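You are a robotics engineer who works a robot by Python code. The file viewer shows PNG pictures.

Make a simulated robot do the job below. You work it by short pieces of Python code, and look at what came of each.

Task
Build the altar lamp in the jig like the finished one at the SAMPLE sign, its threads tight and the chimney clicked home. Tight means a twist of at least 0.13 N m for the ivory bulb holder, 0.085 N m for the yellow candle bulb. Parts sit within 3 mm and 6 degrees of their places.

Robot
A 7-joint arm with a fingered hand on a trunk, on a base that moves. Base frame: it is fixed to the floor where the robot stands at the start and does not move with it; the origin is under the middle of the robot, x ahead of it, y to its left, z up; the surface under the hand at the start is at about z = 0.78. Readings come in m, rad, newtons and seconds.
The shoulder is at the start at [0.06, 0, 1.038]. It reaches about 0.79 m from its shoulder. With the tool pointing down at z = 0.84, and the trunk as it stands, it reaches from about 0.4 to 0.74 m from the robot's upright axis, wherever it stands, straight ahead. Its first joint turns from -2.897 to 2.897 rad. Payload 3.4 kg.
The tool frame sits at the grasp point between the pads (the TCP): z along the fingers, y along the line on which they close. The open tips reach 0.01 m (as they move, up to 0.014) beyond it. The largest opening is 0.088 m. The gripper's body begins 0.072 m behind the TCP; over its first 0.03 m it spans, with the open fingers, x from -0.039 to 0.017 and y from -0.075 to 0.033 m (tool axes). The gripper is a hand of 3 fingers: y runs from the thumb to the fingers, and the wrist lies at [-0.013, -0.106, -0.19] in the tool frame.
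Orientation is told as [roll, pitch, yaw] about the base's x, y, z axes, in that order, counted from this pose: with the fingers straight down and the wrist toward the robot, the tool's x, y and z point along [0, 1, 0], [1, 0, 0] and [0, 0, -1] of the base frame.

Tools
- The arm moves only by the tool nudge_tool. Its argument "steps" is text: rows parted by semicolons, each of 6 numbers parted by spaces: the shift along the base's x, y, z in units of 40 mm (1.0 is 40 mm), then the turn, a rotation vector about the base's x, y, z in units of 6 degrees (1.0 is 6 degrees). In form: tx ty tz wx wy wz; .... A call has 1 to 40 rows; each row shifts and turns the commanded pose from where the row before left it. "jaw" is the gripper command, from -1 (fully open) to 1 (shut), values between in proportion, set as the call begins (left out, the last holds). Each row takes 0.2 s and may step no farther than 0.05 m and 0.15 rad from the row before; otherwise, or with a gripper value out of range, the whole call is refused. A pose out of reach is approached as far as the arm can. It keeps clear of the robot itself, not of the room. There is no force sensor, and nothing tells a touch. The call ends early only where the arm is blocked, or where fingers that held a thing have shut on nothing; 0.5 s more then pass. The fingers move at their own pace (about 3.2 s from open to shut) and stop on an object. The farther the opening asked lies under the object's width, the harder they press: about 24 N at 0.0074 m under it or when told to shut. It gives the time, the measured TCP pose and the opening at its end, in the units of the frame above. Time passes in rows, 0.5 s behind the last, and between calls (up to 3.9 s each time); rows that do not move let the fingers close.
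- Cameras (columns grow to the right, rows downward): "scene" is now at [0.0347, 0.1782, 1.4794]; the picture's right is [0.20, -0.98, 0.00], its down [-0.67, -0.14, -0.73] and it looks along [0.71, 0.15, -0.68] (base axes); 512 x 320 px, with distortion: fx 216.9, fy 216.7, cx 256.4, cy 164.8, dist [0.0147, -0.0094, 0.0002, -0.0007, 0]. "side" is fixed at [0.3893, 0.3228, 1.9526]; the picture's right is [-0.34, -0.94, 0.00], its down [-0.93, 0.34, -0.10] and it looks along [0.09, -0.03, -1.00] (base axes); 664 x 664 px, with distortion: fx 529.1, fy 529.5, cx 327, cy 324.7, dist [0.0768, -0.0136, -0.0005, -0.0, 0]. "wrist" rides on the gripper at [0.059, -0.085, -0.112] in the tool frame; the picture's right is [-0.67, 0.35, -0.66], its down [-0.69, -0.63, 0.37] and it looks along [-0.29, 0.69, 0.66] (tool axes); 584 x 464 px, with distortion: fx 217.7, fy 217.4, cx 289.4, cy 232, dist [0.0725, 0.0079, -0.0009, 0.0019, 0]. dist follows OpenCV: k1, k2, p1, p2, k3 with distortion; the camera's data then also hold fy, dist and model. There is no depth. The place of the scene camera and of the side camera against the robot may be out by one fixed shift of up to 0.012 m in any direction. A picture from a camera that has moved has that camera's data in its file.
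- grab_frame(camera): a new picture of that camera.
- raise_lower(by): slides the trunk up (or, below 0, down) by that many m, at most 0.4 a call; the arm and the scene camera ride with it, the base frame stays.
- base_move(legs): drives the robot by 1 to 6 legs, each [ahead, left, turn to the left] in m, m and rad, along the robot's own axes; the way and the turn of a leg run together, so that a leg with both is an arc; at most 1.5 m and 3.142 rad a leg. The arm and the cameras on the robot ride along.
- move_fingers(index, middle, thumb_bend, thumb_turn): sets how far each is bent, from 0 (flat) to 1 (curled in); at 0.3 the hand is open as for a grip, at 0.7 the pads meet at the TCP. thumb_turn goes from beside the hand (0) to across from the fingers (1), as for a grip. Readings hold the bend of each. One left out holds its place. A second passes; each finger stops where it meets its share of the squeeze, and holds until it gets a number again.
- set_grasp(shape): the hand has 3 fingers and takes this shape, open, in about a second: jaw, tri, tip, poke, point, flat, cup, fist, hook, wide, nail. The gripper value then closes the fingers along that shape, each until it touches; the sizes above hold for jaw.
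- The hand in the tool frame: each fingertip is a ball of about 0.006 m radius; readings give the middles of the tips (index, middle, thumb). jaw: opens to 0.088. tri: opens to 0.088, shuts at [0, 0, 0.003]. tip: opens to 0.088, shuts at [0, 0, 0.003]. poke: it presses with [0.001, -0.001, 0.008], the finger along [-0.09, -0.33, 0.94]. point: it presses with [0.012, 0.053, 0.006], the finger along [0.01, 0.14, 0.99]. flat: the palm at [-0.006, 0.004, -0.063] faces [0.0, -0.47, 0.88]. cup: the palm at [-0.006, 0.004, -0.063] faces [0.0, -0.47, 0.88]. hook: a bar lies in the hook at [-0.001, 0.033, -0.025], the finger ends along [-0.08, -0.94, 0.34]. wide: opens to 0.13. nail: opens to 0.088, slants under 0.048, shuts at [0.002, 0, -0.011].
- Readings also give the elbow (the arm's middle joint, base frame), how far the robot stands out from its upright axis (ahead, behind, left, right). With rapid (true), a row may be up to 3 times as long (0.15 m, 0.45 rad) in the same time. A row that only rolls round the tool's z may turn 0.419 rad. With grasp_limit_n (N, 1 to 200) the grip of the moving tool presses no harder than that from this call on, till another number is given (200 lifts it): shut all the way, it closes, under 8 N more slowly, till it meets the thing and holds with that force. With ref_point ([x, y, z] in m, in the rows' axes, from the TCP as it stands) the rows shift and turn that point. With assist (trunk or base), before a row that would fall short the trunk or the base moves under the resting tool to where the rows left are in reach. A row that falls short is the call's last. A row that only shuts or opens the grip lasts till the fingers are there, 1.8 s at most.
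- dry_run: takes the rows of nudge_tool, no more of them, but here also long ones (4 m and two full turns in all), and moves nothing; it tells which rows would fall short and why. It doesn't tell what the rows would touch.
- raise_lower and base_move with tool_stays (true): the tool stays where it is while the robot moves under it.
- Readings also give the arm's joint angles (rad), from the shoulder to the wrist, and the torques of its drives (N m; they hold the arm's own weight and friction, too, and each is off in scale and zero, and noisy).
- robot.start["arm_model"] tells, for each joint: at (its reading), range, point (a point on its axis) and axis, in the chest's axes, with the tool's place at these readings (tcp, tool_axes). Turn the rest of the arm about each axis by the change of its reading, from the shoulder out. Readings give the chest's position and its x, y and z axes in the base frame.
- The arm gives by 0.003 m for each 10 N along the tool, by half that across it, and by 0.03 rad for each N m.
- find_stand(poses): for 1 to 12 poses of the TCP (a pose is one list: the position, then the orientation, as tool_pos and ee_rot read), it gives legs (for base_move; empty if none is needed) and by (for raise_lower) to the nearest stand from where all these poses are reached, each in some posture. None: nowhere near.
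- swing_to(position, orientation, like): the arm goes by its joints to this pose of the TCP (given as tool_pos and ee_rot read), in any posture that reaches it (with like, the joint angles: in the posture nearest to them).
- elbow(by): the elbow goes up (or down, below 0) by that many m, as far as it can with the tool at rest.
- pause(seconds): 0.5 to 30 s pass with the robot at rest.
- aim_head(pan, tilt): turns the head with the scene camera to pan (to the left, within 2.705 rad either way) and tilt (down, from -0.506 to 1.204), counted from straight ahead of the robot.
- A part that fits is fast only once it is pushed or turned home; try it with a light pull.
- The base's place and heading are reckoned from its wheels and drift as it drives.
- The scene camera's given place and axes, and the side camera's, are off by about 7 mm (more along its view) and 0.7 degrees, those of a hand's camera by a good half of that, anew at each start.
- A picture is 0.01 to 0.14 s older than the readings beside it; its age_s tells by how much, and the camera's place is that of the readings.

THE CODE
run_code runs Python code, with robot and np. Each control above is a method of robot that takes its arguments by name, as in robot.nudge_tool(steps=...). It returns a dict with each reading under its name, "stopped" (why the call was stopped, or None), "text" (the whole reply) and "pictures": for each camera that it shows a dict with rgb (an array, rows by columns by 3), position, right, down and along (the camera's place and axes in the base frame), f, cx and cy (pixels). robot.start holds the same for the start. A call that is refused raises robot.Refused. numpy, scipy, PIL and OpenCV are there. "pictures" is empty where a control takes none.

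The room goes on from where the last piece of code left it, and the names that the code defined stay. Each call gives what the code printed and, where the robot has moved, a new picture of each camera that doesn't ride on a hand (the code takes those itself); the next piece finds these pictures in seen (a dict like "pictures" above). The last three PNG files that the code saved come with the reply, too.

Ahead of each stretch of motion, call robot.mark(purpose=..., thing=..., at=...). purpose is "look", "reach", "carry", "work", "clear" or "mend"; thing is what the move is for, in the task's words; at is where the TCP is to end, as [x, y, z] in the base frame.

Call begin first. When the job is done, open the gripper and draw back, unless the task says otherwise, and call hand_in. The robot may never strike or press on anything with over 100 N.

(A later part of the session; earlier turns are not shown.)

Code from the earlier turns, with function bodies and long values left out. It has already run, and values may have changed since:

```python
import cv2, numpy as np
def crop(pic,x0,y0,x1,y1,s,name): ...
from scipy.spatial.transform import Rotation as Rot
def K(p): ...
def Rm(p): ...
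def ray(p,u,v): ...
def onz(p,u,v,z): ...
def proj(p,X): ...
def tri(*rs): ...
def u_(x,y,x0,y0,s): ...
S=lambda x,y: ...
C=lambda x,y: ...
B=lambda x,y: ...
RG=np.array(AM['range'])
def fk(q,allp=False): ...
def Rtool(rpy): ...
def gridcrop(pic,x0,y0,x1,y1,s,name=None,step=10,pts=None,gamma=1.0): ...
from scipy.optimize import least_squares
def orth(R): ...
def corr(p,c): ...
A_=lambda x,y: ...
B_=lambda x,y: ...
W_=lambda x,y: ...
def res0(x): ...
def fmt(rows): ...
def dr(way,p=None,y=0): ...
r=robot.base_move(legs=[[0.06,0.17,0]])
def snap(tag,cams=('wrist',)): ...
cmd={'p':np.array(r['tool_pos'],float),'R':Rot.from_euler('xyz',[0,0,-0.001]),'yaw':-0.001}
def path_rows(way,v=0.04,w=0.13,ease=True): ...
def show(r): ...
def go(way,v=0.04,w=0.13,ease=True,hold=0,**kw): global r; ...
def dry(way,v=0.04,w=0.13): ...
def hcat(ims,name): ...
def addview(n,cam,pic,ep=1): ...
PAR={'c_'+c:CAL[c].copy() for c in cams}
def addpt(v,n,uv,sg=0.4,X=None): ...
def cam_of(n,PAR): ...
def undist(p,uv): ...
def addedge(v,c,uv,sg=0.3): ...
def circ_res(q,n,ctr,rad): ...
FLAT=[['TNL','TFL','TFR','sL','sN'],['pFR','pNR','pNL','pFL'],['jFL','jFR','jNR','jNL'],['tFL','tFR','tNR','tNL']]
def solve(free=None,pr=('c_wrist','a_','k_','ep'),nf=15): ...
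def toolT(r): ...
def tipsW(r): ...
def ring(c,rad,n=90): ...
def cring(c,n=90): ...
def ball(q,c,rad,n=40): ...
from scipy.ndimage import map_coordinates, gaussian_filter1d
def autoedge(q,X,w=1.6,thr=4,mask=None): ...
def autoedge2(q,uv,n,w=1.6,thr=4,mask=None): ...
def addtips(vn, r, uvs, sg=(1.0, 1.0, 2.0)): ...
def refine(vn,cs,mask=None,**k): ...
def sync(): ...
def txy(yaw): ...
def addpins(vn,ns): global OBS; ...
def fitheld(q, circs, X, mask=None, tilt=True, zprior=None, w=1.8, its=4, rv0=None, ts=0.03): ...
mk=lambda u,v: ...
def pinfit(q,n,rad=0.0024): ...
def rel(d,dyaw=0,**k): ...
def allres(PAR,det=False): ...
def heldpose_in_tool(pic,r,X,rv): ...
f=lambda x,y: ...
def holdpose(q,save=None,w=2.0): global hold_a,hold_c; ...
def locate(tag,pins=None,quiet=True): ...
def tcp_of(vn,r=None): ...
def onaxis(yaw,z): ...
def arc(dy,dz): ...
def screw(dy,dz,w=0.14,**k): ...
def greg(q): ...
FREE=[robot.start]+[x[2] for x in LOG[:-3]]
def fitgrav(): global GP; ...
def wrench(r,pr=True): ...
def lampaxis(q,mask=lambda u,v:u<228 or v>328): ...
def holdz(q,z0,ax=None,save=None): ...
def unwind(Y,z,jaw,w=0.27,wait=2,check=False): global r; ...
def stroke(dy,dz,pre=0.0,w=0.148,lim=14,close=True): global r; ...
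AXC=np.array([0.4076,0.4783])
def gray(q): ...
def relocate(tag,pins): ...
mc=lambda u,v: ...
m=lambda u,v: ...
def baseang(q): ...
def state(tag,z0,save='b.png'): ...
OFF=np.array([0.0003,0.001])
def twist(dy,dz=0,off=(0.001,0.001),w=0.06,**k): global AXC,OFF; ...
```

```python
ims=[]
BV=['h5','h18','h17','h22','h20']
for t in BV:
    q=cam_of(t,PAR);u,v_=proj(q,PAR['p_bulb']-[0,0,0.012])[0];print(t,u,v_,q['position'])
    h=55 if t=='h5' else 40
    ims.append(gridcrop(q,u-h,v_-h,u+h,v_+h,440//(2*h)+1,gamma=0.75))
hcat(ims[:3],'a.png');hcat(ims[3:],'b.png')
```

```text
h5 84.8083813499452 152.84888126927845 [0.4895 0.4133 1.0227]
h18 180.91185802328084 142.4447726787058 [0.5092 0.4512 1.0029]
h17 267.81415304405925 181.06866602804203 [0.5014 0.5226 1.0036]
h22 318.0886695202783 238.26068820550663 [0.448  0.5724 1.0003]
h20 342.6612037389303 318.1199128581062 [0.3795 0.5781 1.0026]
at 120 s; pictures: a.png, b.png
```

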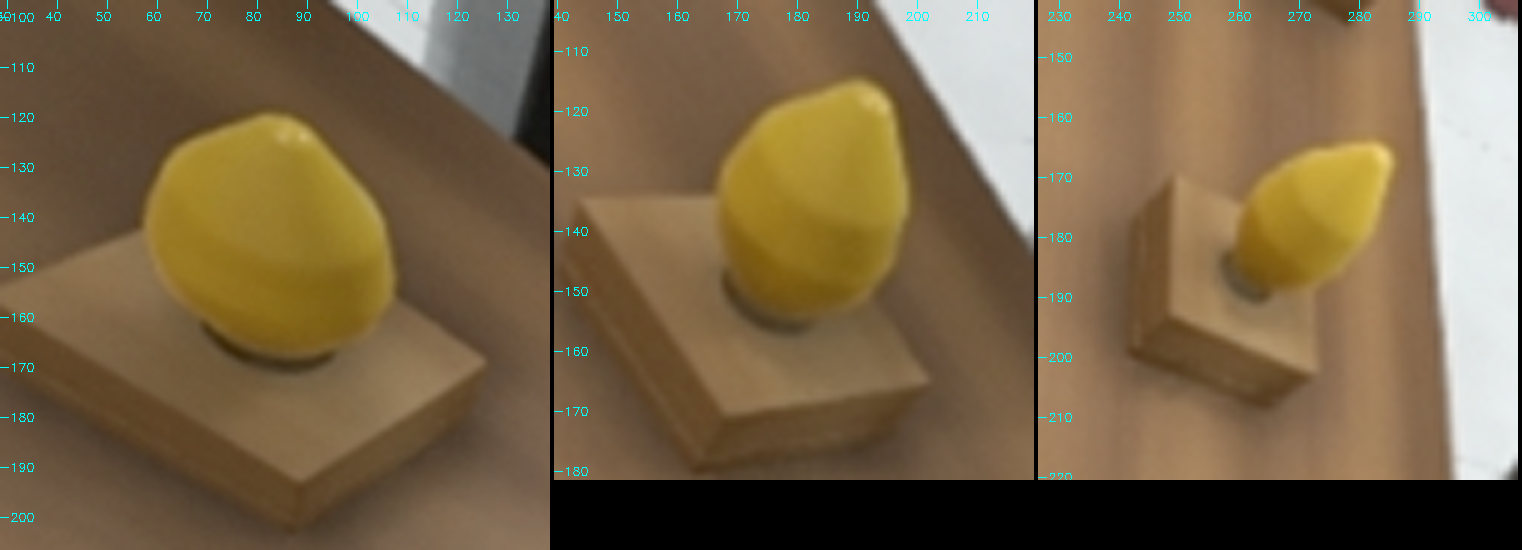

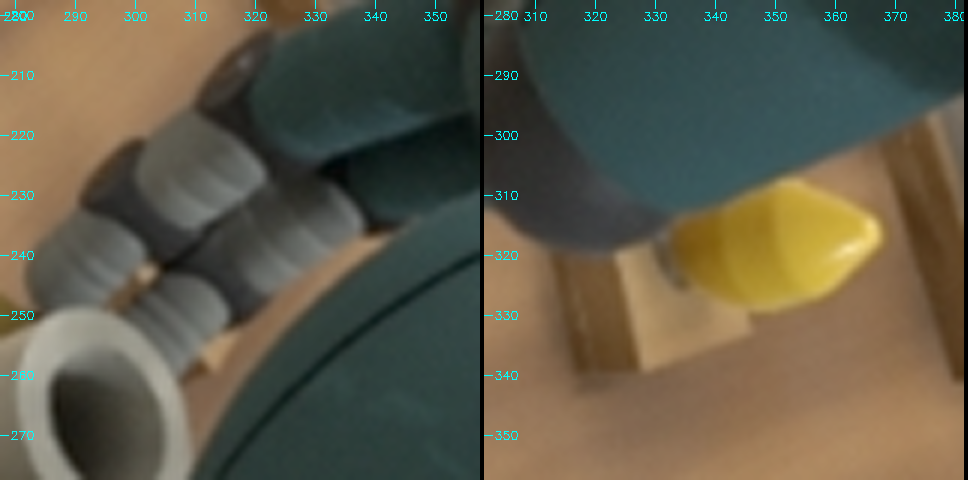

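```python
def yellow_contour(q,c,h=60,mask=None,S_=4):
    u,v_=proj(q,c)[0];x0,y0=max(0,int(u-h)),max(0,int(v_-h));im=q['rgb'][y0:y0+2*h,x0:x0+2*h].astype(np.float32)
    im=cv2.resize(im,None,fx=S_,fy=S_,interpolation=cv2.INTER_CUBIC)
    y=(im[...,1]-im[...,2])/(im[...,0]+10);m=((y>0.37)&(im[...,0]>70)).astype(np.uint8)
    m=cv2.morphologyEx(m,cv2.MORPH_CLOSE,np.ones((9,9),np.uint8))
    cs=cv2.findContours(m,cv2.RETR_EXTERNAL,cv2.CHAIN_APPROX_NONE)[0]
    pc=((u-x0+.5)*S_,(v_-y0+.5)*S_);c=max(cs,key=lambda c:cv2.pointPolygonTest(c,pc,True))
    m2=np.zeros_like(m);cv2.fillConvexPoly(m2,cv2.convexHull(c),1);c=cv2.findContours(m2,cv2.RETR_EXTERNAL,cv2.CHAIN_APPROX_NONE)[0][0][:,0].astype(float)
    c=gaussian_filter1d(c,4,axis=0,mode='wrap');t=np.roll(c,-2,0)-np.roll(c,2,0);n=np.c_[t[:,1],-t[:,0]];n/=np.linalg.norm(n,axis=1)[:,None]
    uv=(c+.5)/S_-.5+[x0,y0]
    return autoedge2(q,uv[::6],n[::6],w=1.2,mask=mask)
def sil_res(q,n,base,rv,zs,rs):
    R=Rot.from_rotvec([rv[0],rv[1],0]).as_matrix();o=R.T@(q['position']-base);d=n@Rm(q)@R;d=d/np.linalg.norm(d,axis=1)[:,None]
    tt=np.linspace(0,len(zs)-1,(len(zs)-1)*10+1);zz=np.interp(tt,range(len(zs)),zs);rr=np.interp(tt,range(len(zs)),rs)
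    T=(zz[None]-o[2])/d[:,2:3];X=o[:2]+d[:,None,:2]*T[...,None];D=np.linalg.norm(X,axis=2)-rr
    i=np.argmin(D,1);k=np.arange(len(d));e=X[k,i];e/=np.linalg.norm(e,axis=1)[:,None]
    sc=1/np.sqrt(1+((e*d[:,:2]).sum(1)/d[:,2])**2)
    return D[k,i]*sc/T[k,i]*q['f']
BE={}
for t,m in [('h5',None),('h9',None),('h18',None),('h17',None),('h11',None),('h26',None),('h20',lambda u,v:v>319 or u>354)]:
    q=cam_of(t,PAR);e=yellow_contour(q,PAR['p_bulb'],mask=m);BE[t]=(q,e,undist(q,e))
for t in('h10','h19','cover'):print(t,proj(cam_of(t,PAR),PAR['p_bulb']))
z0=np.array([.806,.818,.832,.847,.851]);r0=np.array([.007,.0125,.012,.004,.002])
def rsb(x):
    return np.concatenate([sil_res(q,n,np.r_[x[:2],.825],x[2:4],x[4:9]-.825,x[9:14])/0.3 for q,e,n in BE.values()]+[x[2:4]/0.02,(x[4:9]-z0)/.01,(x[9:14]-r0)/.003])
s=least_squares(rsb,np.r_[PAR['p_bulb'][:2],0,0,z0,r0],x_scale=.001,loss='soft_l1');xb=s.x;print(xb,np.std(s.fun),np.sqrt(np.diag(np.linalg.inv(s.jac.T@s.jac))))
ims=[]
for t in('h5','h18','h17','h20'):
    q,e,n=BE[t];u,v_=e.mean(0);h=32
    ims.append(gridcrop(q,u-h,v_-h,u+h,v_+h,6,gamma=0.75,pts=[e]+[proj(q,ring([*xb[:2],z],rr,30)) for z,rr in zip(xb[4:9],xb[9:14])]))
hcat(ims,'a.png')
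# block top corners
q5,q18,q17=[cam_of(t,PAR) for t in('h5','h18','h17')]
f5=lambda x,y:u_(x,y,29,97,5);f18=lambda x,y:u_(x-554,y,140,102,6);f17=lambda x,y:u_(x-1038,y,227,141,6)
print(tri(ray(q5,*f5(301,482)),ray(q18,*f18(722,417)),ray(q17,*f17(1171,316))),tri(ray(q5,*f5(487,362)),ray(q18,*f18(930,380)),ray(q17,*f17(1317,373))),tri(ray(q18,*f18(580,198)),ray(q17,*f17(1177,174))))
```

```text
h10 [[-236.0614  822.6006]]
h19 [[232.8557 631.4282]]
cover [[253.7247 598.0852]]
[ 0.3679  0.3216 -0.0011 -0.0159  0.8054  0.8201  0.8327  0.8446  0.8482
  0.0085  0.0132  0.0112  0.0052  0.0028] 0.8073298386945668 [0.0001 0.0001 0.0066 0.0058 0.0003 0.0003 0.0003 0.0008 0.0002 0.0002
 0.0001 0.0001 0.0004 0.0001]
(array([0.3867, 0.3418, 0.7978]), [np.float64(0.0002335388061743765), np.float64(0.0006176461435223056), np.float64(0.0004231960849641422)]) (array([0.3482, 0.3411, 0.8003]), [np.float64(0.0001355398241657217), np.float64(8.121187240192996e-05), np.float64(0.00017289481381496454)]) (array([0.388 , 0.3024, 0.7989]), [np.float64(0.0003572695859980903), np.float64(0.00035726958599821286)])
at 120 s; pictures: a.png
```

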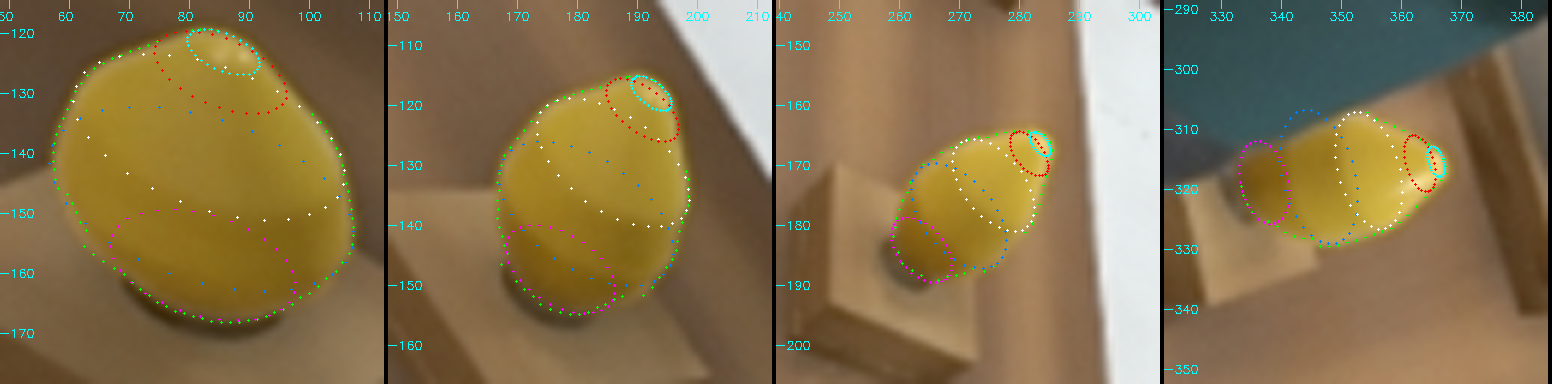

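```python
p=cmd['p'].copy();y=np.degrees(cmd['yaw'])
robot.mark(purpose='clear',thing='ivory bulb holder',at=[float(p[0]),float(p[1]),0.925])
go([[p[0]-0.0005,p[1],p[2]+0.003,y]],jaw=0.0,hold=1)
assert r['opening']>0.028
Bx=xb[:2].copy();YB=115;ex,ey=txy(YB);g=Bx+0.0012*ex+0.001*ey
robot.mark(purpose='reach',thing='yellow candle bulb',at=[float(g[0]),float(g[1]),0.8275])
way=[[p[0]-0.0005,p[1],0.92,y+10],[0.407,0.472,0.932,-70],[0.405,0.44,0.932,30],[0.39,0.38,0.915,80],[0.372,0.333,0.89,108],[*g,0.868,YB]]
t=robot.dry_run(steps=fmt(path_rows(way+[[*g,0.825,YB]],v=0.025,w=0.148)[0]))['text'];print(t);assert t.startswith('every')
go(way,v=0.025,w=0.148);FREE.append(r)
v=snap('b1');addview('b1','wrist',v['wrist']);q=cam_of('b1',PAR)
gridcrop(q,200,225,330,345,8,'b.png',gamma=0.75,pts=[proj(q,ring([*xb[:2],z],rr,30)) for z,rr in zip(xb[4:9],xb[9:14])])
gridcrop(q,0,0,584,464,2,'a.png',20,pts=[proj(q,[PAR['p_'+n] for n in FLAT[2]])])
```

```text
t 120.5 stopped None pos [0.4062, 0.4762, 0.8886] rot [0.004, 0.004, -1.843] open 0.0302 | cmd [0.4077 0.4778 0.8872] -1.85
  q [-1.436, 1.051, -0.922, 1.182, 0.384, 1.754, 2.423] tau [-0.13, -11.34, -3.79, -2.19, -0.33, 0.22, -0.01] chest [0.0586, 0.1706, 1.0376]
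every row is in reach
fingertips at the last pose, as now bent (base frame): [[0.349, 0.345, 0.824], [0.362, 0.35, 0.824], [0.378, 0.296, 0.825]]
t 127.3 stopped None pos [0.3636, 0.3204, 0.8722] rot [-0.002, 0.004, 2.013] open 0.043 | cmd [0.3664 0.322  0.868 ] 2.0071
  q [-2.056, -1.213, -1.595, 2.262, -0.714, 0.967, -1.127] tau [0.04, 6.54, 5.11, -0.83, 0.3, -0.19, 0.03] chest [0.0583, 0.1691, 1.0372]
at 127 s; pictures: scene, side, b.png, a.png
```

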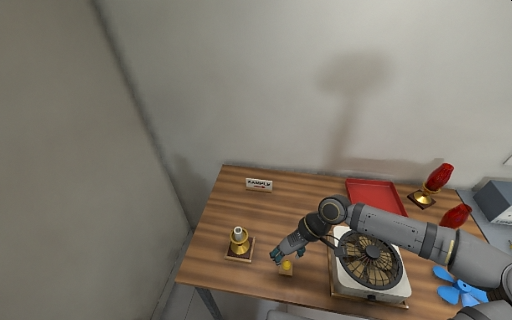

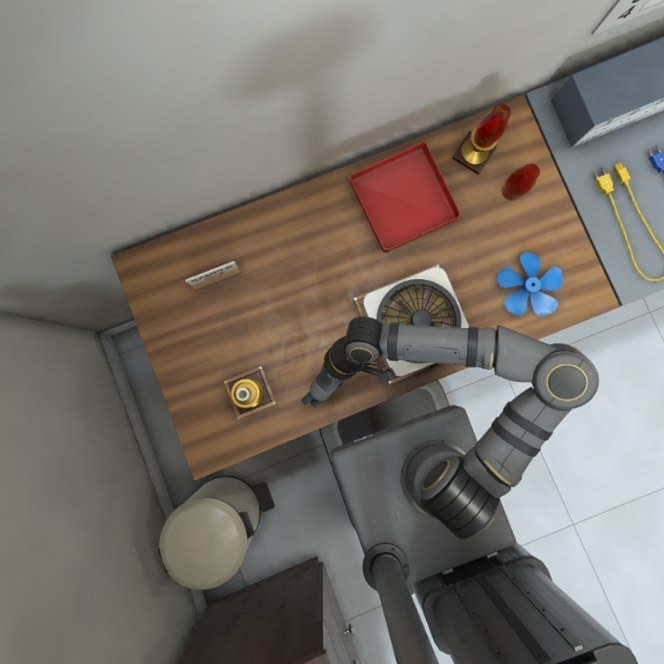

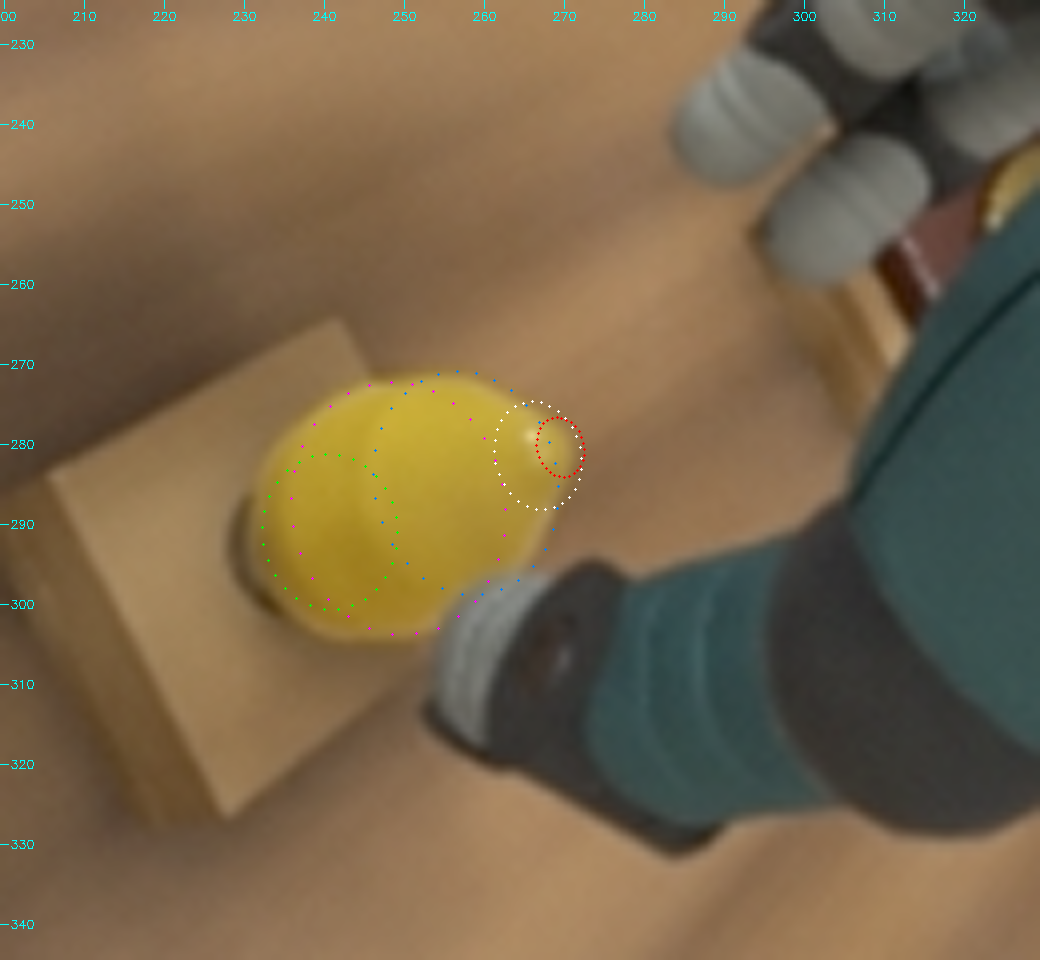

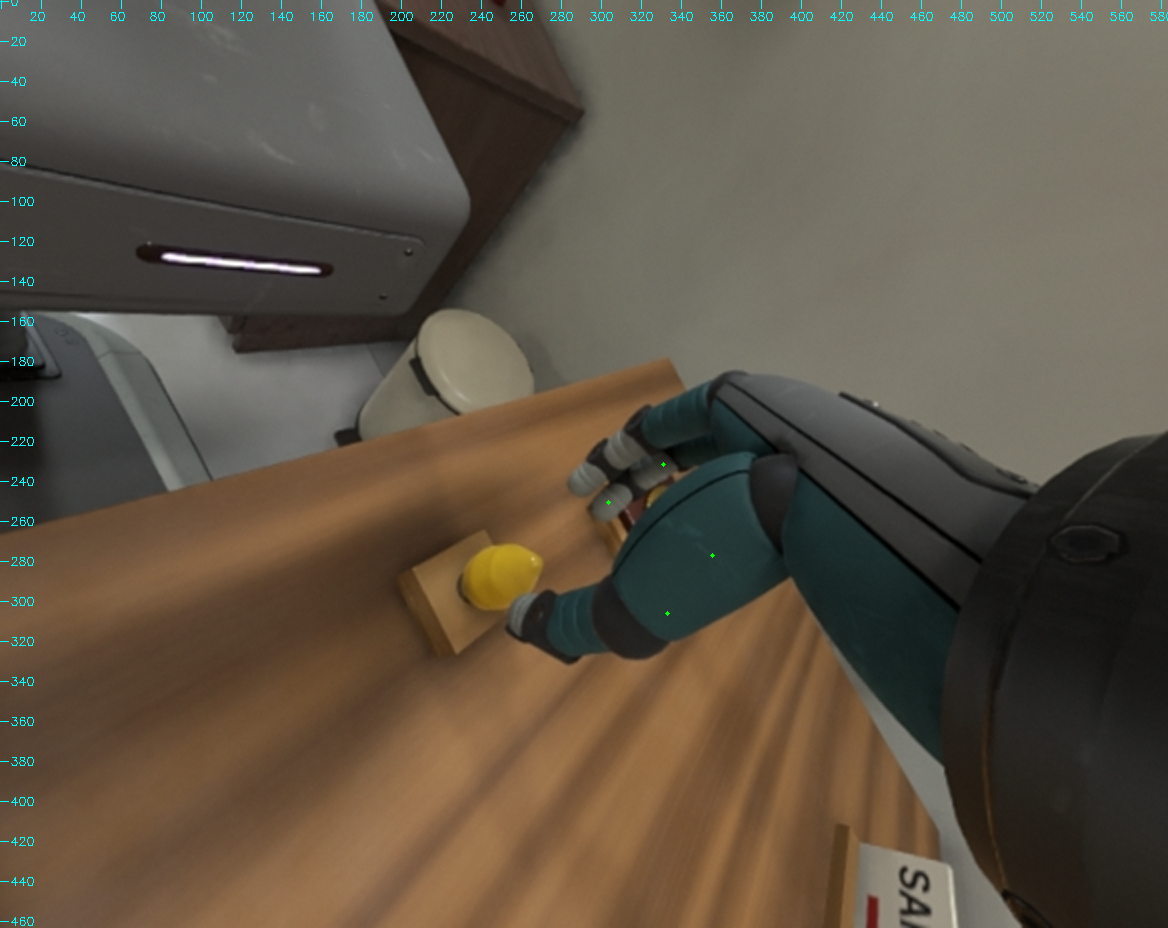

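```python
FREE.pop()
mb=lambda u,v:not(u>253 and v>293)
def add_bulb_view(t,mask):
    q=cam_of(t,PAR);e=yellow_contour(q,np.r_[xb[:2],.828],mask=mask);n=undist(q,e)
    def rs(x):
        d=dict(PAR);d['v_'+t]=x;q=cam_of(t,d)
        return np.r_[sil_res(q,n,np.r_[xb[:2],.825],xb[2:4],xb[4:9]-.825,xb[9:14])/0.6,x/np.repeat([.001,.0018],3)]
    s=least_squares(rs,PAR['v_'+t],x_scale=.001,loss='soft_l1');PAR['v_'+t]=s.x;print(s.x,np.std(s.fun));q=cam_of(t,PAR);BE[t]=(q,e,n);return q
q=add_bulb_view('b1',mb);pt=tcp_of('b1')[0];print(pt,r['elbow'])
cmd['p']=pt.copy()
AXC=np.array([0.4069,0.478]);OFF=np.array([0.0012,0.001])
base=[[*g,0.8275,YB],[*g,0.87,YB]]
for Y in (200,170,140):
    w_=base+[[0.375,0.35,0.93,YB+(Y-YB)*.3],[0.395,0.43,0.96,YB+(Y-YB)*.7],onaxis(Y,0.955),onaxis(Y,0.93)]+[onaxis(y,0.928) for y in range(Y-15,-121,-15)]
    print(Y,dr(w_,cmd['p'],cmd['yaw'])['text'])
```

```text
[ 0.0004  0.0024 -0.0006  0.0003 -0.0005  0.0001] 0.7809736988158685
[0.3654 0.3213 0.871 ] [0.2637, -0.0298, 1.1261]
200 would fall short: row 4, 5, 6, 7, 8, 9, 10, 19, 20, 21, 22, 23, 24, 25, 26, 27 (row 4: joint 1 at its end (1 is at the shoulder); short by 0.011 m and 0.07 rad; another posture of the arm reaches the last pose; with assist the robot looks for a place from which the rows are in reach)
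fingertips at the last pose, as now bent (base frame): [[0.4, 0.448, 0.924], [0.388, 0.454, 0.924], [0.42, 0.502, 0.925]]
170 would fall short: row 5, 6, 7, 8, 17, 18, 19, 20, 21, 22, 23, 24, 25 (row 5: joint 1 at its end (1 is at the shoulder); short by 0.036 m and 0.209 rad; another posture of the arm reaches the last pose; with assist the robot looks for a place from which the rows are in reach)
fingertips at the last pose, as now bent (base frame): [[0.4, 0.448, 0.924], [0.388, 0.454, 0.924], [0.42, 0.502, 0.925]]
140 would fall short: row 15, 16, 17, 18, 19, 20, 21, 22, 23 (row 15: joint 1 at its end (1 is at the shoulder); short by 0.0 m and 0.087 rad; another posture of the arm reaches the last pose; with assist the robot looks for a place from which the rows are in reach)
fingertips at the last pose, as now bent (base frame): [[0.4, 0.448, 0.924], [0.388, 0.454, 0.924], [0.42, 0.502, 0.925]]
at 127 s; pictures: scene, side
```

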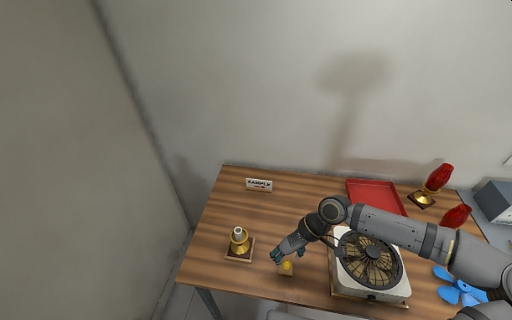

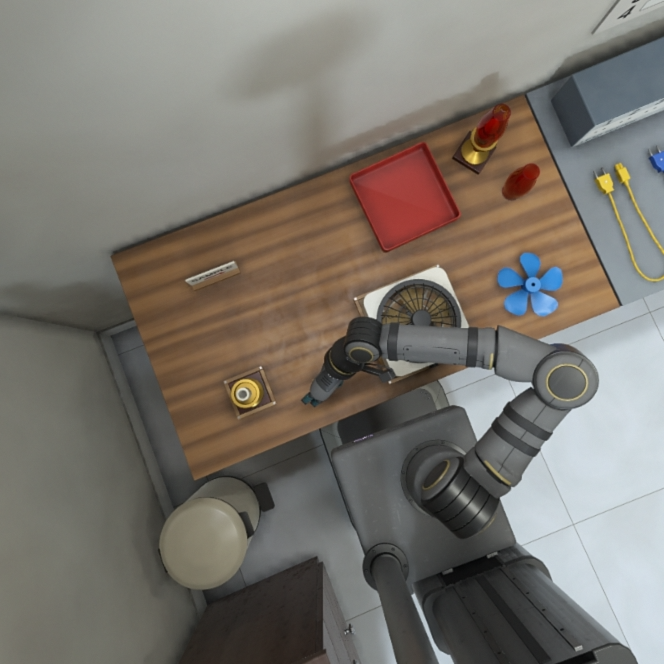

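```python
go([[*g,0.852,YB],[*g,0.8272,YB]],v=0.012,jaw=0.08);FREE.append(r)
v=snap('b2');addview('b2','wrist',v['wrist'])
q=add_bulb_view('b2',lambda u,v:not(u>262 and v>287));pt=tcp_of('b2')[0];print(pt,g,r['fingertips'])
gridcrop(q,220,220,330,330,9,'b.png',gamma=0.75,pts=[BE['b2'][1]]+[proj(q,ring([*xb[:2],z],rr,30)) for z,rr in zip(xb[4:9],xb[9:14])])
```

```text
t 128.8 stopped None pos [0.3667, 0.3228, 0.8283] rot [-0.002, 0.004, 2.013] open 0.0403 | cmd [0.3664 0.322  0.8272] 2.0071
  q [-2.122, -1.192, -1.765, 2.255, -0.737, 0.841, -1.206] tau [-0.34, 6.27, 4.67, -0.49, 0.26, -0.24, -0.02] chest [0.0583, 0.1691, 1.0372]
[ 0.0001  0.0011  0.0012  0.0003 -0.0005  0.0001] 1.0867398471163014
[0.3676 0.321  0.8293] [0.3664 0.322 ] [[0.0056, 0.0259, 0.0027], [-0.0098, 0.0259, 0.0028], [0.0004, -0.0272, 0.003]]
at 129 s; pictures: scene, side, b.png
```

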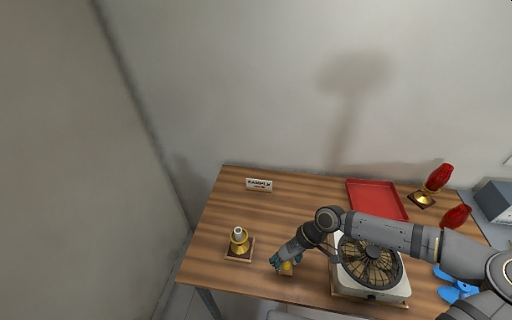

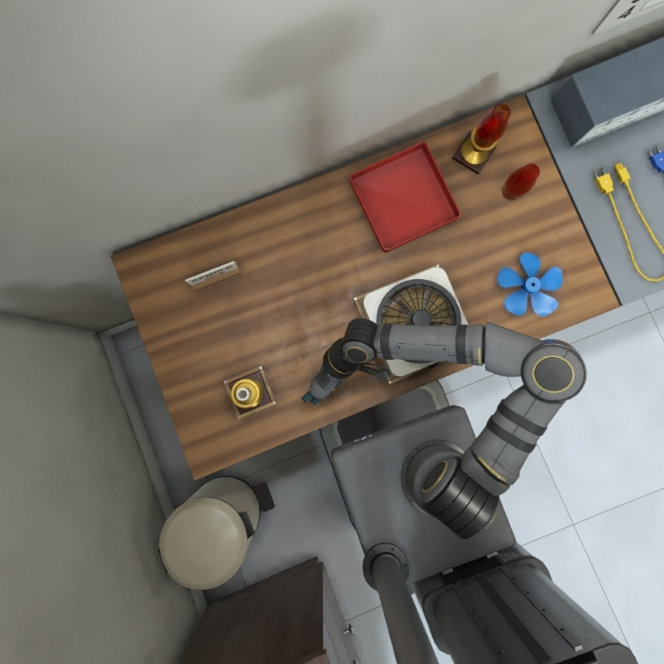

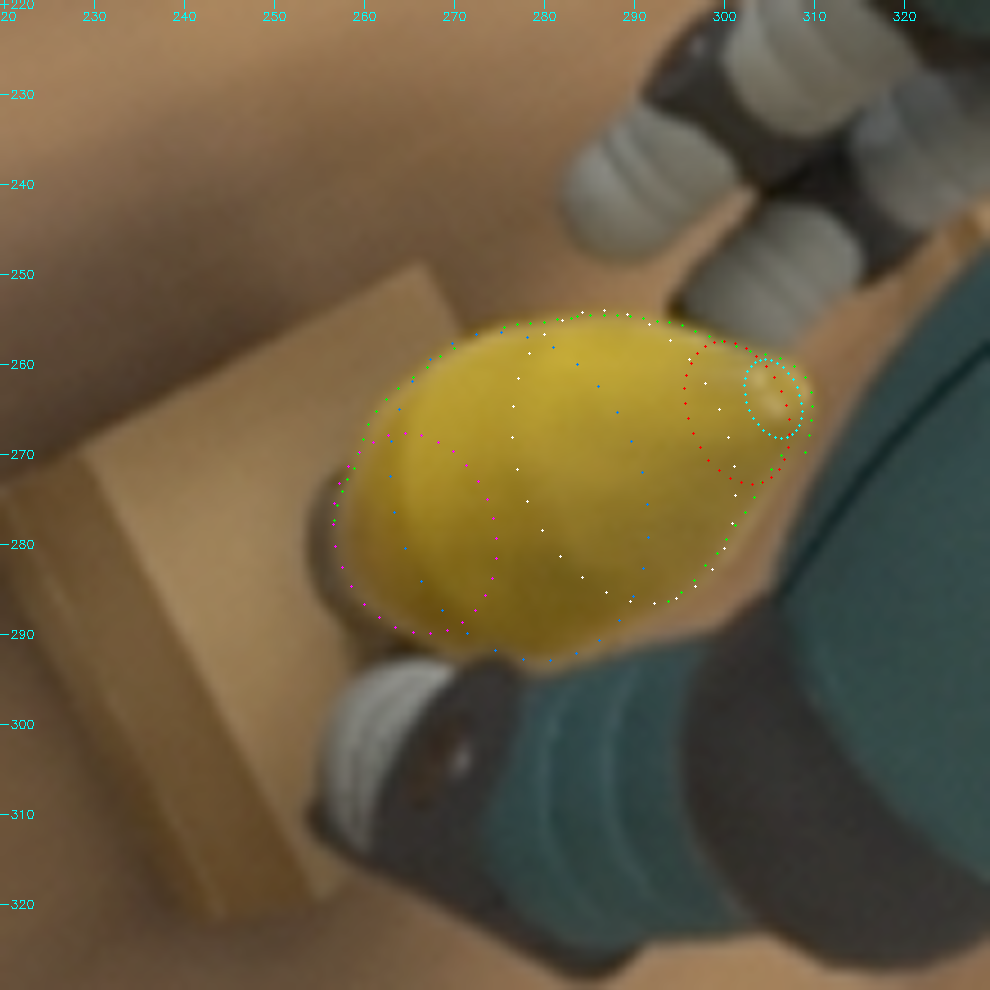

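```python
rel([-0.0005,0.0004,-0.0012],jaw=1,grasp_limit_n=12,hold=3)
print(r['fingertips'])
v=snap('b3');addview('b3','wrist',v['wrist'])
assert 0.014<r['opening']<0.028
robot.mark(purpose='carry',thing='yellow candle bulb into the holder',at=[0.4069,0.478,0.935])
rel([0,0,0.04],v=0.01)
print(r['fingertips'])
v=snap('b4');addview('b4','wrist',v['wrist'])
hcat([gridcrop(cam_of('b3',PAR),215,225,325,330,6,gamma=0.75),gridcrop(cam_of('b4',PAR),195,225,325,335,6,gamma=0.75)],'b.png')
```

```text
t 130.1 stopped None pos [0.366, 0.321, 0.8246] rot [-0.002, 0.004, 2.013] open 0.0219 | cmd [0.3659 0.3224 0.826 ] 2.0071
  q [-2.126, -1.194, -1.77, 2.255, -0.74, 0.836, -1.206] tau [0.2, 6.55, 4.57, -0.89, 0.31, -0.15, -0.02] chest [0.0583, 0.1691, 1.0372]
[[0.0054, 0.0139, 0.0028], [-0.0089, 0.014, 0.0039], [0.0, -0.018, 0.0017]]
t 131.6 stopped None pos [0.3663, 0.3208, 0.8658] rot [-0.002, 0.004, 2.013] open 0.0195 | cmd [0.3659 0.3224 0.866 ] 2.0071
  q [-2.072, -1.155, -1.639, 2.257, -0.66, 0.92, -1.185] tau [0.34, 6.47, 5.09, -0.9, 0.4, -0.1, 0.04] chest [0.0583, 0.1691, 1.0372]
[[0.0054, 0.0139, 0.0028], [-0.0103, 0.0143, 0.0031], [0.0, -0.018, 0.0017]]
at 132 s; pictures: scene, side, b.png
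```

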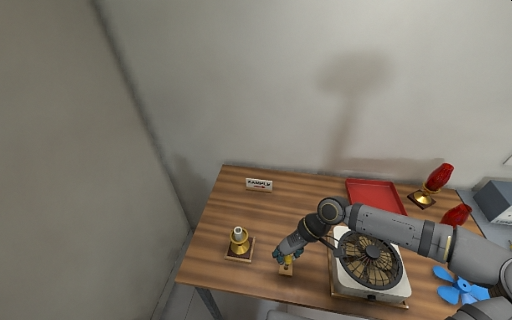

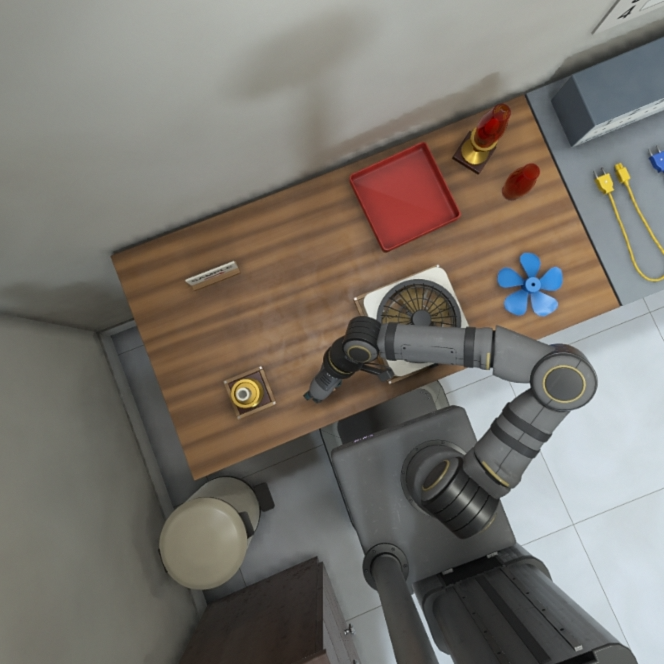

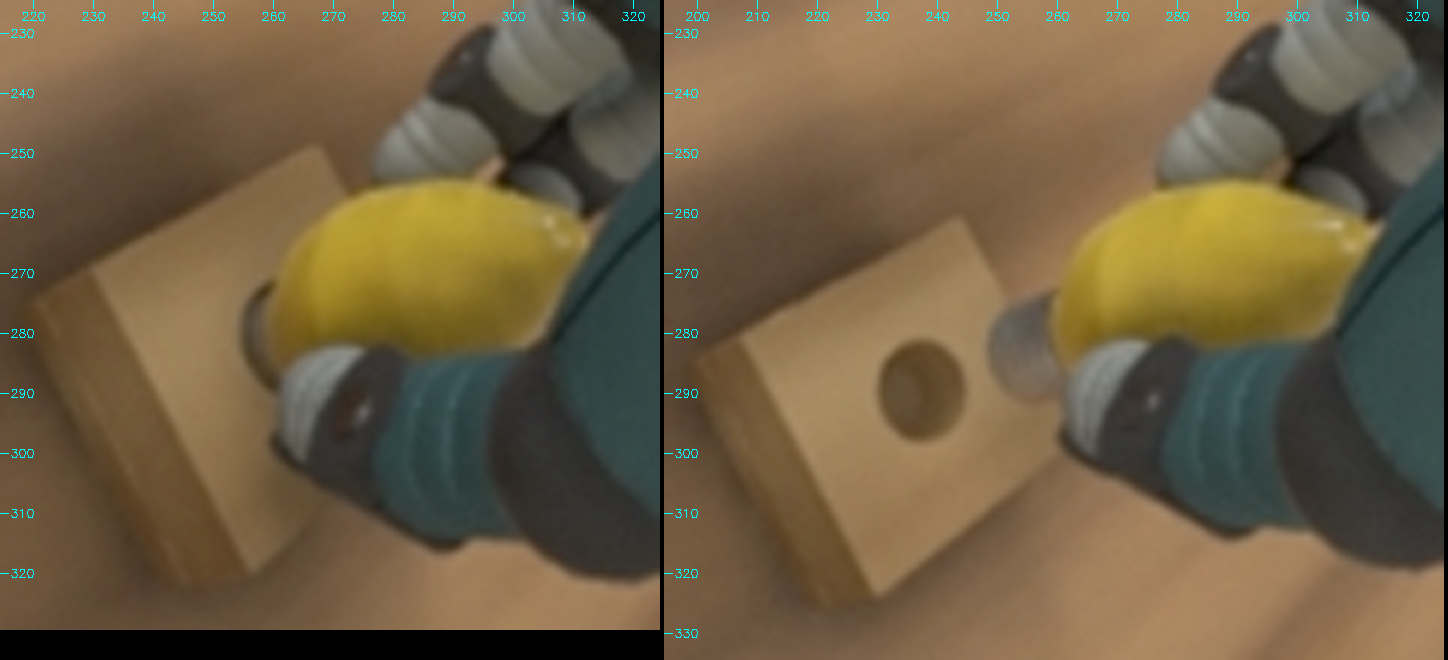

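```python
ZB=xb[4:9]-.825;RB=xb[9:14].copy()
def bulbfit(q,x0,capz=None,mask=lambda u,v:v<281 and u<307 and not(u>300 and v>266),capmask=lambda u,v:u<254 or(v>287 and u<258),usecap=True,prior=None):
    x=np.r_[x0[:5],-0.037 if capz is None else capz]
    e=yellow_contour(q,x[:3]+[0,0,0.004],mask=mask);n=undist(q,e);ec=np.zeros((0,2))
    for it in range(4):
        R=Rot.from_rotvec([x[3],x[4],0]).as_matrix()
        if usecap and it>0: ec=autoedge(q,ring([0,0,x[5]],0.007,48)@R.T+x[:3],w=2.5 if it==1 else 1.5,mask=capmask)
        nc=undist(q,ec) if len(ec) else None
        def rs(x):
            o=[sil_res(q,n,x[:3],x[3:5],ZB,RB)/0.4,x[3:5]/0.05,[(x[5]-(capz or -.037))/(0.01 if capz is None else 1e-5)]]
            if prior: o.append(prior(x))
            if nc is not None:
                R=Rot.from_rotvec([x[3],x[4],0]).as_matrix();q2=dict(q);q2['position']=R.T@(q['position']-x[:3]);q2['right'],q2['down'],q2['along']=Rm(q)@R
                o.append(circ_res(q2,nc,np.array([0,0,x[5]]),0.007)/0.4)
            return np.concatenate(o)
        s=least_squares(rs,x,x_scale=.001,loss='soft_l1');x=s.x
    return x,np.sqrt(np.diag(np.linalg.inv(s.jac.T@s.jac))),[e,ec] if len(ec) else [e]
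q=cam_of('b4',PAR);pt,Rt=tcp_of('b4')
for pr in(None,lambda x:((Rt.T@(x[:3]-pt))[:2]-[-0.0015,-0.0012])/0.0005):
    x,sg,E=bulbfit(q,np.r_[pt+Rt@[-.0015,-.001,0],0,0],prior=pr);print(x,sg,Rt.T@(x[:3]-pt))
gridcrop(q,240,240,320,305,12,'b.png',gamma=0.75,pts=E)
bulb_t=Rt.T@(x[:3]-pt);bulb_a=Rt.T@Rot.from_rotvec([x[3],x[4],0]).apply([0,0,1]);CAPZ=x[5]
def ik(p,R,q):
    ch=np.array(r['chest position'])
    def rs(x):
        a,b=fk(x);return np.r_[(a+ch-p)*100,Rot.from_matrix(b@R.T).as_rotvec()*30,(x-q)*0.1]
    return least_squares(rs,q,bounds=(RG[:,0],RG[:,1])).x
qa=np.array(r['joint angles']);qb=ik(np.array(onaxis(195,0.965)[:3]),Rtool([0,0,np.radians(195)]),np.array([-0.29,1.07,0.89,1.09,-0.36,1.79,-2.41]));print(qb)
for s_ in np.linspace(0,1,11):
    a,b,pts,_=fk(qa+(qb-qa)*s_,True);ch=np.array(r['chest position']);print(round(s_,1),a+ch,'tilt',np.degrees(np.arccos(-b[2,2])).round(),'elbow',pts[3]+ch)
```

```text
[ 0.3693  0.331   0.8509 -0.0691 -0.0213 -0.0366] [0.0001 0.0014 0.0016 0.022  0.0052 0.0007] [-0.0062  0.0095  0.0147]
[ 0.3687  0.3212  0.8592  0.0233 -0.1508 -0.0349] [0.0001 0.0009 0.001  0.0156 0.0131 0.001 ] [-0.0015  0.0009  0.0064]
[-0.2847  0.973   0.9342  1.0156 -0.2689  1.9043 -2.3079]
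0.0 [0.3655 0.321  0.8651] tilt 0.0 elbow [ 0.2638 -0.0248  1.1405]
0.1 [0.4416 0.2738 0.9519] tilt 19.0 elbow [ 0.2164 -0.017   1.1958]
0.2 [0.4725 0.247  1.0449] tilt 36.0 elbow [0.1728 0.0121 1.2415]
0.3 [0.4733 0.2534 1.1201] tilt 50.0 elbow [0.1412 0.0583 1.2748]
0.4 [0.4623 0.2897 1.1603] tilt 59.0 elbow [0.1273 0.1144 1.2944]
0.5 [0.4513 0.3412 1.1598] tilt 63.0 elbow [0.1331 0.1717 1.2998]
0.6 [0.4428 0.3916 1.1249] tilt 61.0 elbow [0.1571 0.2218 1.2918]
0.7 [0.4333 0.4306 1.071 ] tilt 53.0 elbow [0.195  0.2582 1.2724]
0.8 [0.4206 0.4563 1.0169] tilt 39.0 elbow [0.2405 0.2768 1.2436]
0.9 [0.4083 0.4714 0.9788] tilt 21.0 elbow [0.2872 0.2765 1.2078]
code55:31: RuntimeWarning: invalid value encountered in arccos
  a,b,pts,_=fk(qa+(qb-qa)*s_,True);ch=np.array(r['chest position']);print(round(s_,1),a+ch,'tilt',np.degrees(np.arccos(-b[2,2])).round(),'elbow',pts[3]+ch)
1.0 [0.4062 0.4766 0.965 ] tilt nan elbow [0.3288 0.2586 1.1671]
at 132 s; pictures: b.png
```

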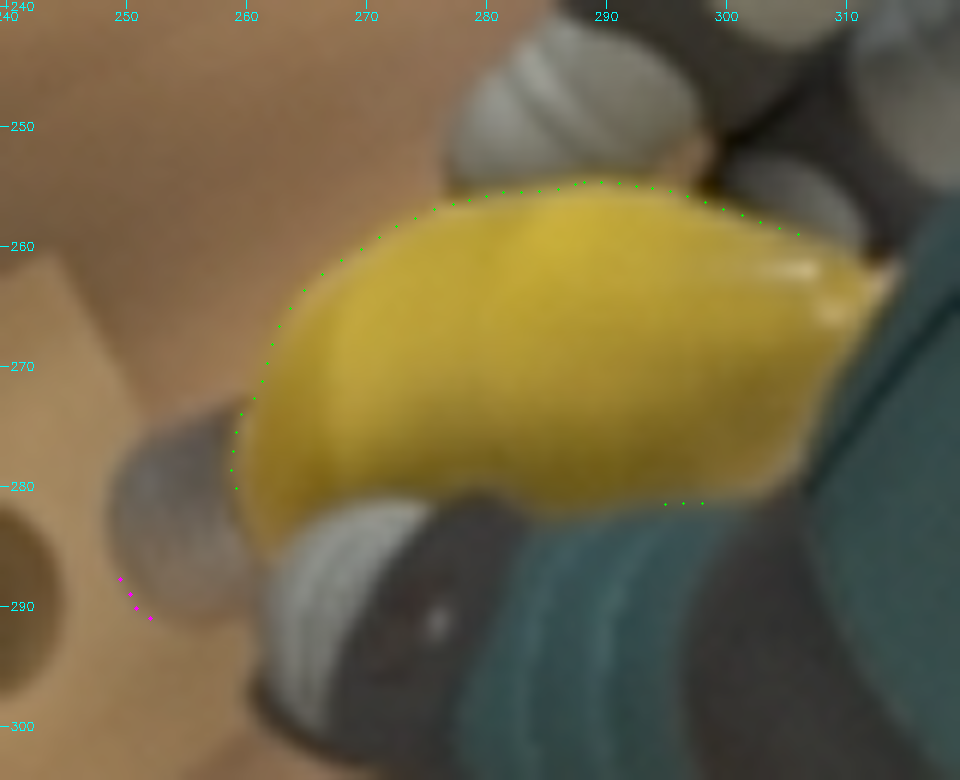

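```python
MB=lambda u,v:(v<281 and u<270) or (v<263 and u<306)
for pr in(None,lambda x:((Rt.T@(x[:3]-pt))[:2]-[-0.0015,-0.0012])/0.0005):
    x,sg,E=bulbfit(q,np.r_[pt+Rt@[-.0015,-.001,0],0,0],prior=pr,mask=MB);print(x,sg,Rt.T@(x[:3]-pt))
gridcrop(q,240,240,320,305,12,'b.png',gamma=0.75,pts=E)
bulb_t=Rt.T@(x[:3]-pt);bulb_a=Rt.T@Rot.from_rotvec([x[3],x[4],0]).apply([0,0,1]);CAPZ=x[5]
Y=195
for ym in(90,75,60,45,30):
  for zt in(0.96,1.0):
    w_=[[0.372,0.335,0.92,(YB+ym)/2],[0.385,0.37,zt,ym],[0.405,0.45,0.965,ym+10],[0.407,0.475,0.96,ym+45],onaxis(160,0.955),onaxis(Y,0.95),onaxis(Y,0.93)]+[onaxis(y,0.928) for y in range(Y-45,-121,-45)]
    try: print(ym,zt,dr(w_,cmd['p'],cmd['yaw'])['text'][:130])
    except Exception as e_: print(e_)
```

```text
[ 0.3691  0.3248  0.8583 -0.0195 -0.0062 -0.0367] [0.0001 0.0022 0.0025 0.0239 0.0073 0.0006] [-0.0034  0.0039  0.0073]
[ 0.369   0.3195  0.8645  0.0181  0.0075 -0.0367] [0.0001 0.0007 0.0009 0.0154 0.0064 0.0007] [-0.0011 -0.0008  0.0012]
90 0.96 every row is in reach
fingertips at the last pose, as now bent (base frame): [[0.405, 0.462, 0.924], [0.392, 0.469, 0.924], [0.416
90 1.0 would fall short: row 12 (row 12: the arm would meet the robot's body; short by 0.001 m and 0.785 rad; another posture of the arm 
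75 0.96 every row is in reach
fingertips at the last pose, as now bent (base frame): [[0.405, 0.462, 0.924], [0.392, 0.469, 0.924], [0.416
75 1.0 every row is in reach
fingertips at the last pose, as now bent (base frame): [[0.405, 0.462, 0.924], [0.392, 0.469, 0.924], [0.416
60 0.96 would fall short: row 12 (row 12: the arm would meet the robot's body; short by 0.001 m and 0.646 rad; another posture of the arm 
60 1.0 every row is in reach
fingertips at the last pose, as now bent (base frame): [[0.405, 0.462, 0.924], [0.392, 0.469, 0.924], [0.416
45 0.96 every row is in reach
fingertips at the last pose, as now bent (base frame): [[0.405, 0.462, 0.924], [0.392, 0.469, 0.924], [0.416
45 1.0 every row is in reach
fingertips at the last pose, as now bent (base frame): [[0.405, 0.462, 0.924], [0.392, 0.469, 0.924], [0.416
30 0.96 every row is in reach
fingertips at the last pose, as now bent (base frame): [[0.405, 0.462, 0.924], [0.392, 0.469, 0.924], [0.416
30 1.0 every row is in reach
fingertips at the last pose, as now bent (base frame): [[0.405, 0.462, 0.924], [0.392, 0.469, 0.924], [0.416
at 132 s; pictures: scene, side, b.png
```

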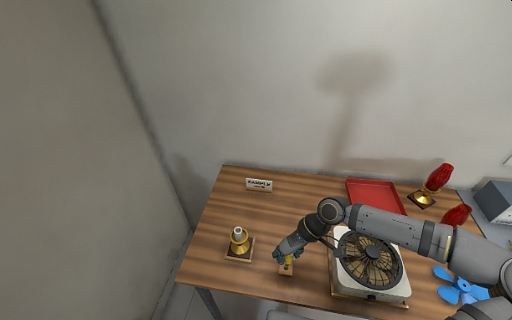

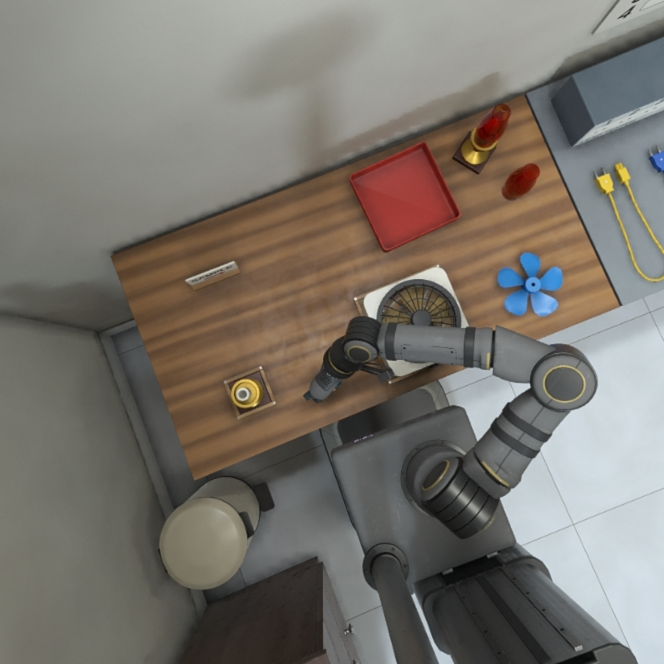

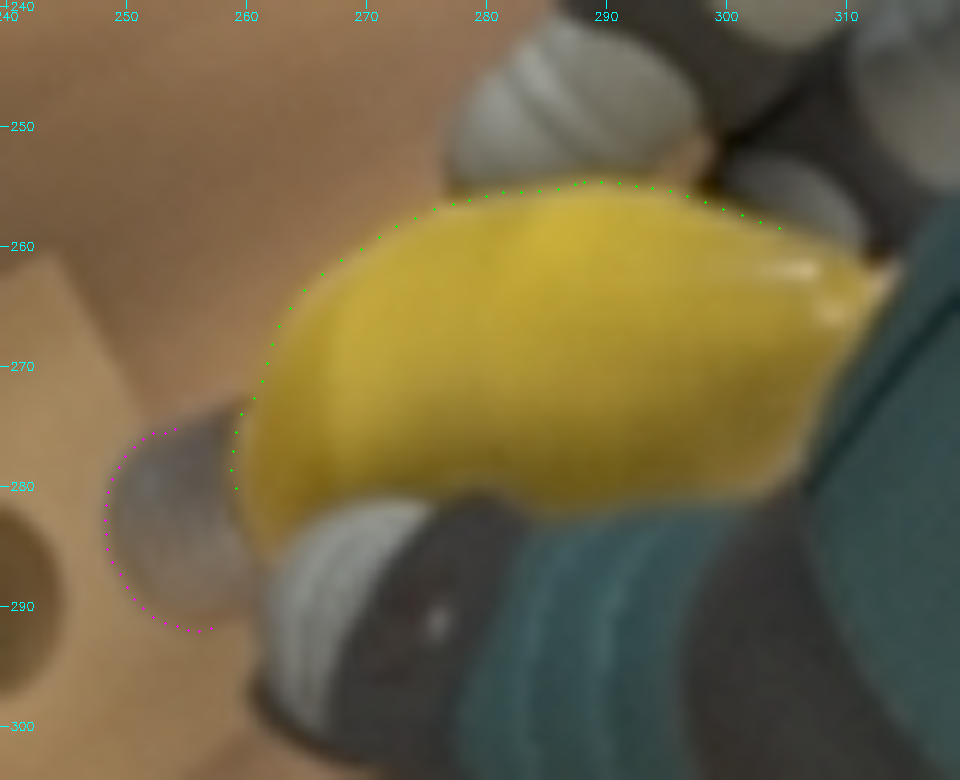

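```python
ok=None
for ym in(75,60,45):
    way=[[0.372,0.335,0.92,(YB+ym)/2],[0.385,0.37,0.96,ym],[0.405,0.45,0.965,ym+10],[0.407,0.475,0.962,ym+45],onaxis(160,0.957),onaxis(Y,0.949)]
    rows=path_rows(way,v=0.03,w=0.14)[0]
    t=robot.dry_run(steps=fmt(rows+[np.r_[0,0,-0.02,0,0,0]]+[np.r_[0,0,0,0,0,-np.radians(315/7)]]*7))['text'];print(ym,len(rows),t[:200])
    if t.startswith('every'): ok=way;break
assert ok
go(ok,v=0.03,w=0.14)
assert r['stopped'] is None
FREE.append(r)
q=state('b5',None)
gridcrop(q,180,230,325,345,7,'b.png',gamma=0.75,pts=[proj(q,ring([0.4069,0.478,0.9023],rr,40)) for rr in(.0125,.0084)])
```

```text
75 23 would fall short: row 29 (row 29: the arm would meet the robot's body; short by 0.0 m and 0.646 rad; another posture of the arm reaches the last pose; with assist the robot looks for a place from whic
60 27 every row is in reach
fingertips at the last pose, as now bent (base frame): [[0.404, 0.462, 0.925], [0.391, 0.469, 0.925], [0.415, 0.492, 0.926]]
t 138.6 stopped None pos [0.4079, 0.4773, 0.9488] rot [0.004, -0.001, -2.881] open 0.02 | cmd [0.4062 0.4766 0.949 ] 3.4034
  q [-0.908, 0.833, -0.321, 1.044, 0.468, 1.908, -2.775] tau [0.41, -11.54, -1.0, -3.88, 0.04, 0.4, 0.02] chest [0.0586, 0.1703, 1.0385]
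['jFL', 'jFR', 'jNR'] TCP [0.4075 0.4781 0.9475] foot [0.4069 0.4777] cup [0.407  0.4771 0.8715]
at 139 s; pictures: scene, side, b.png
```

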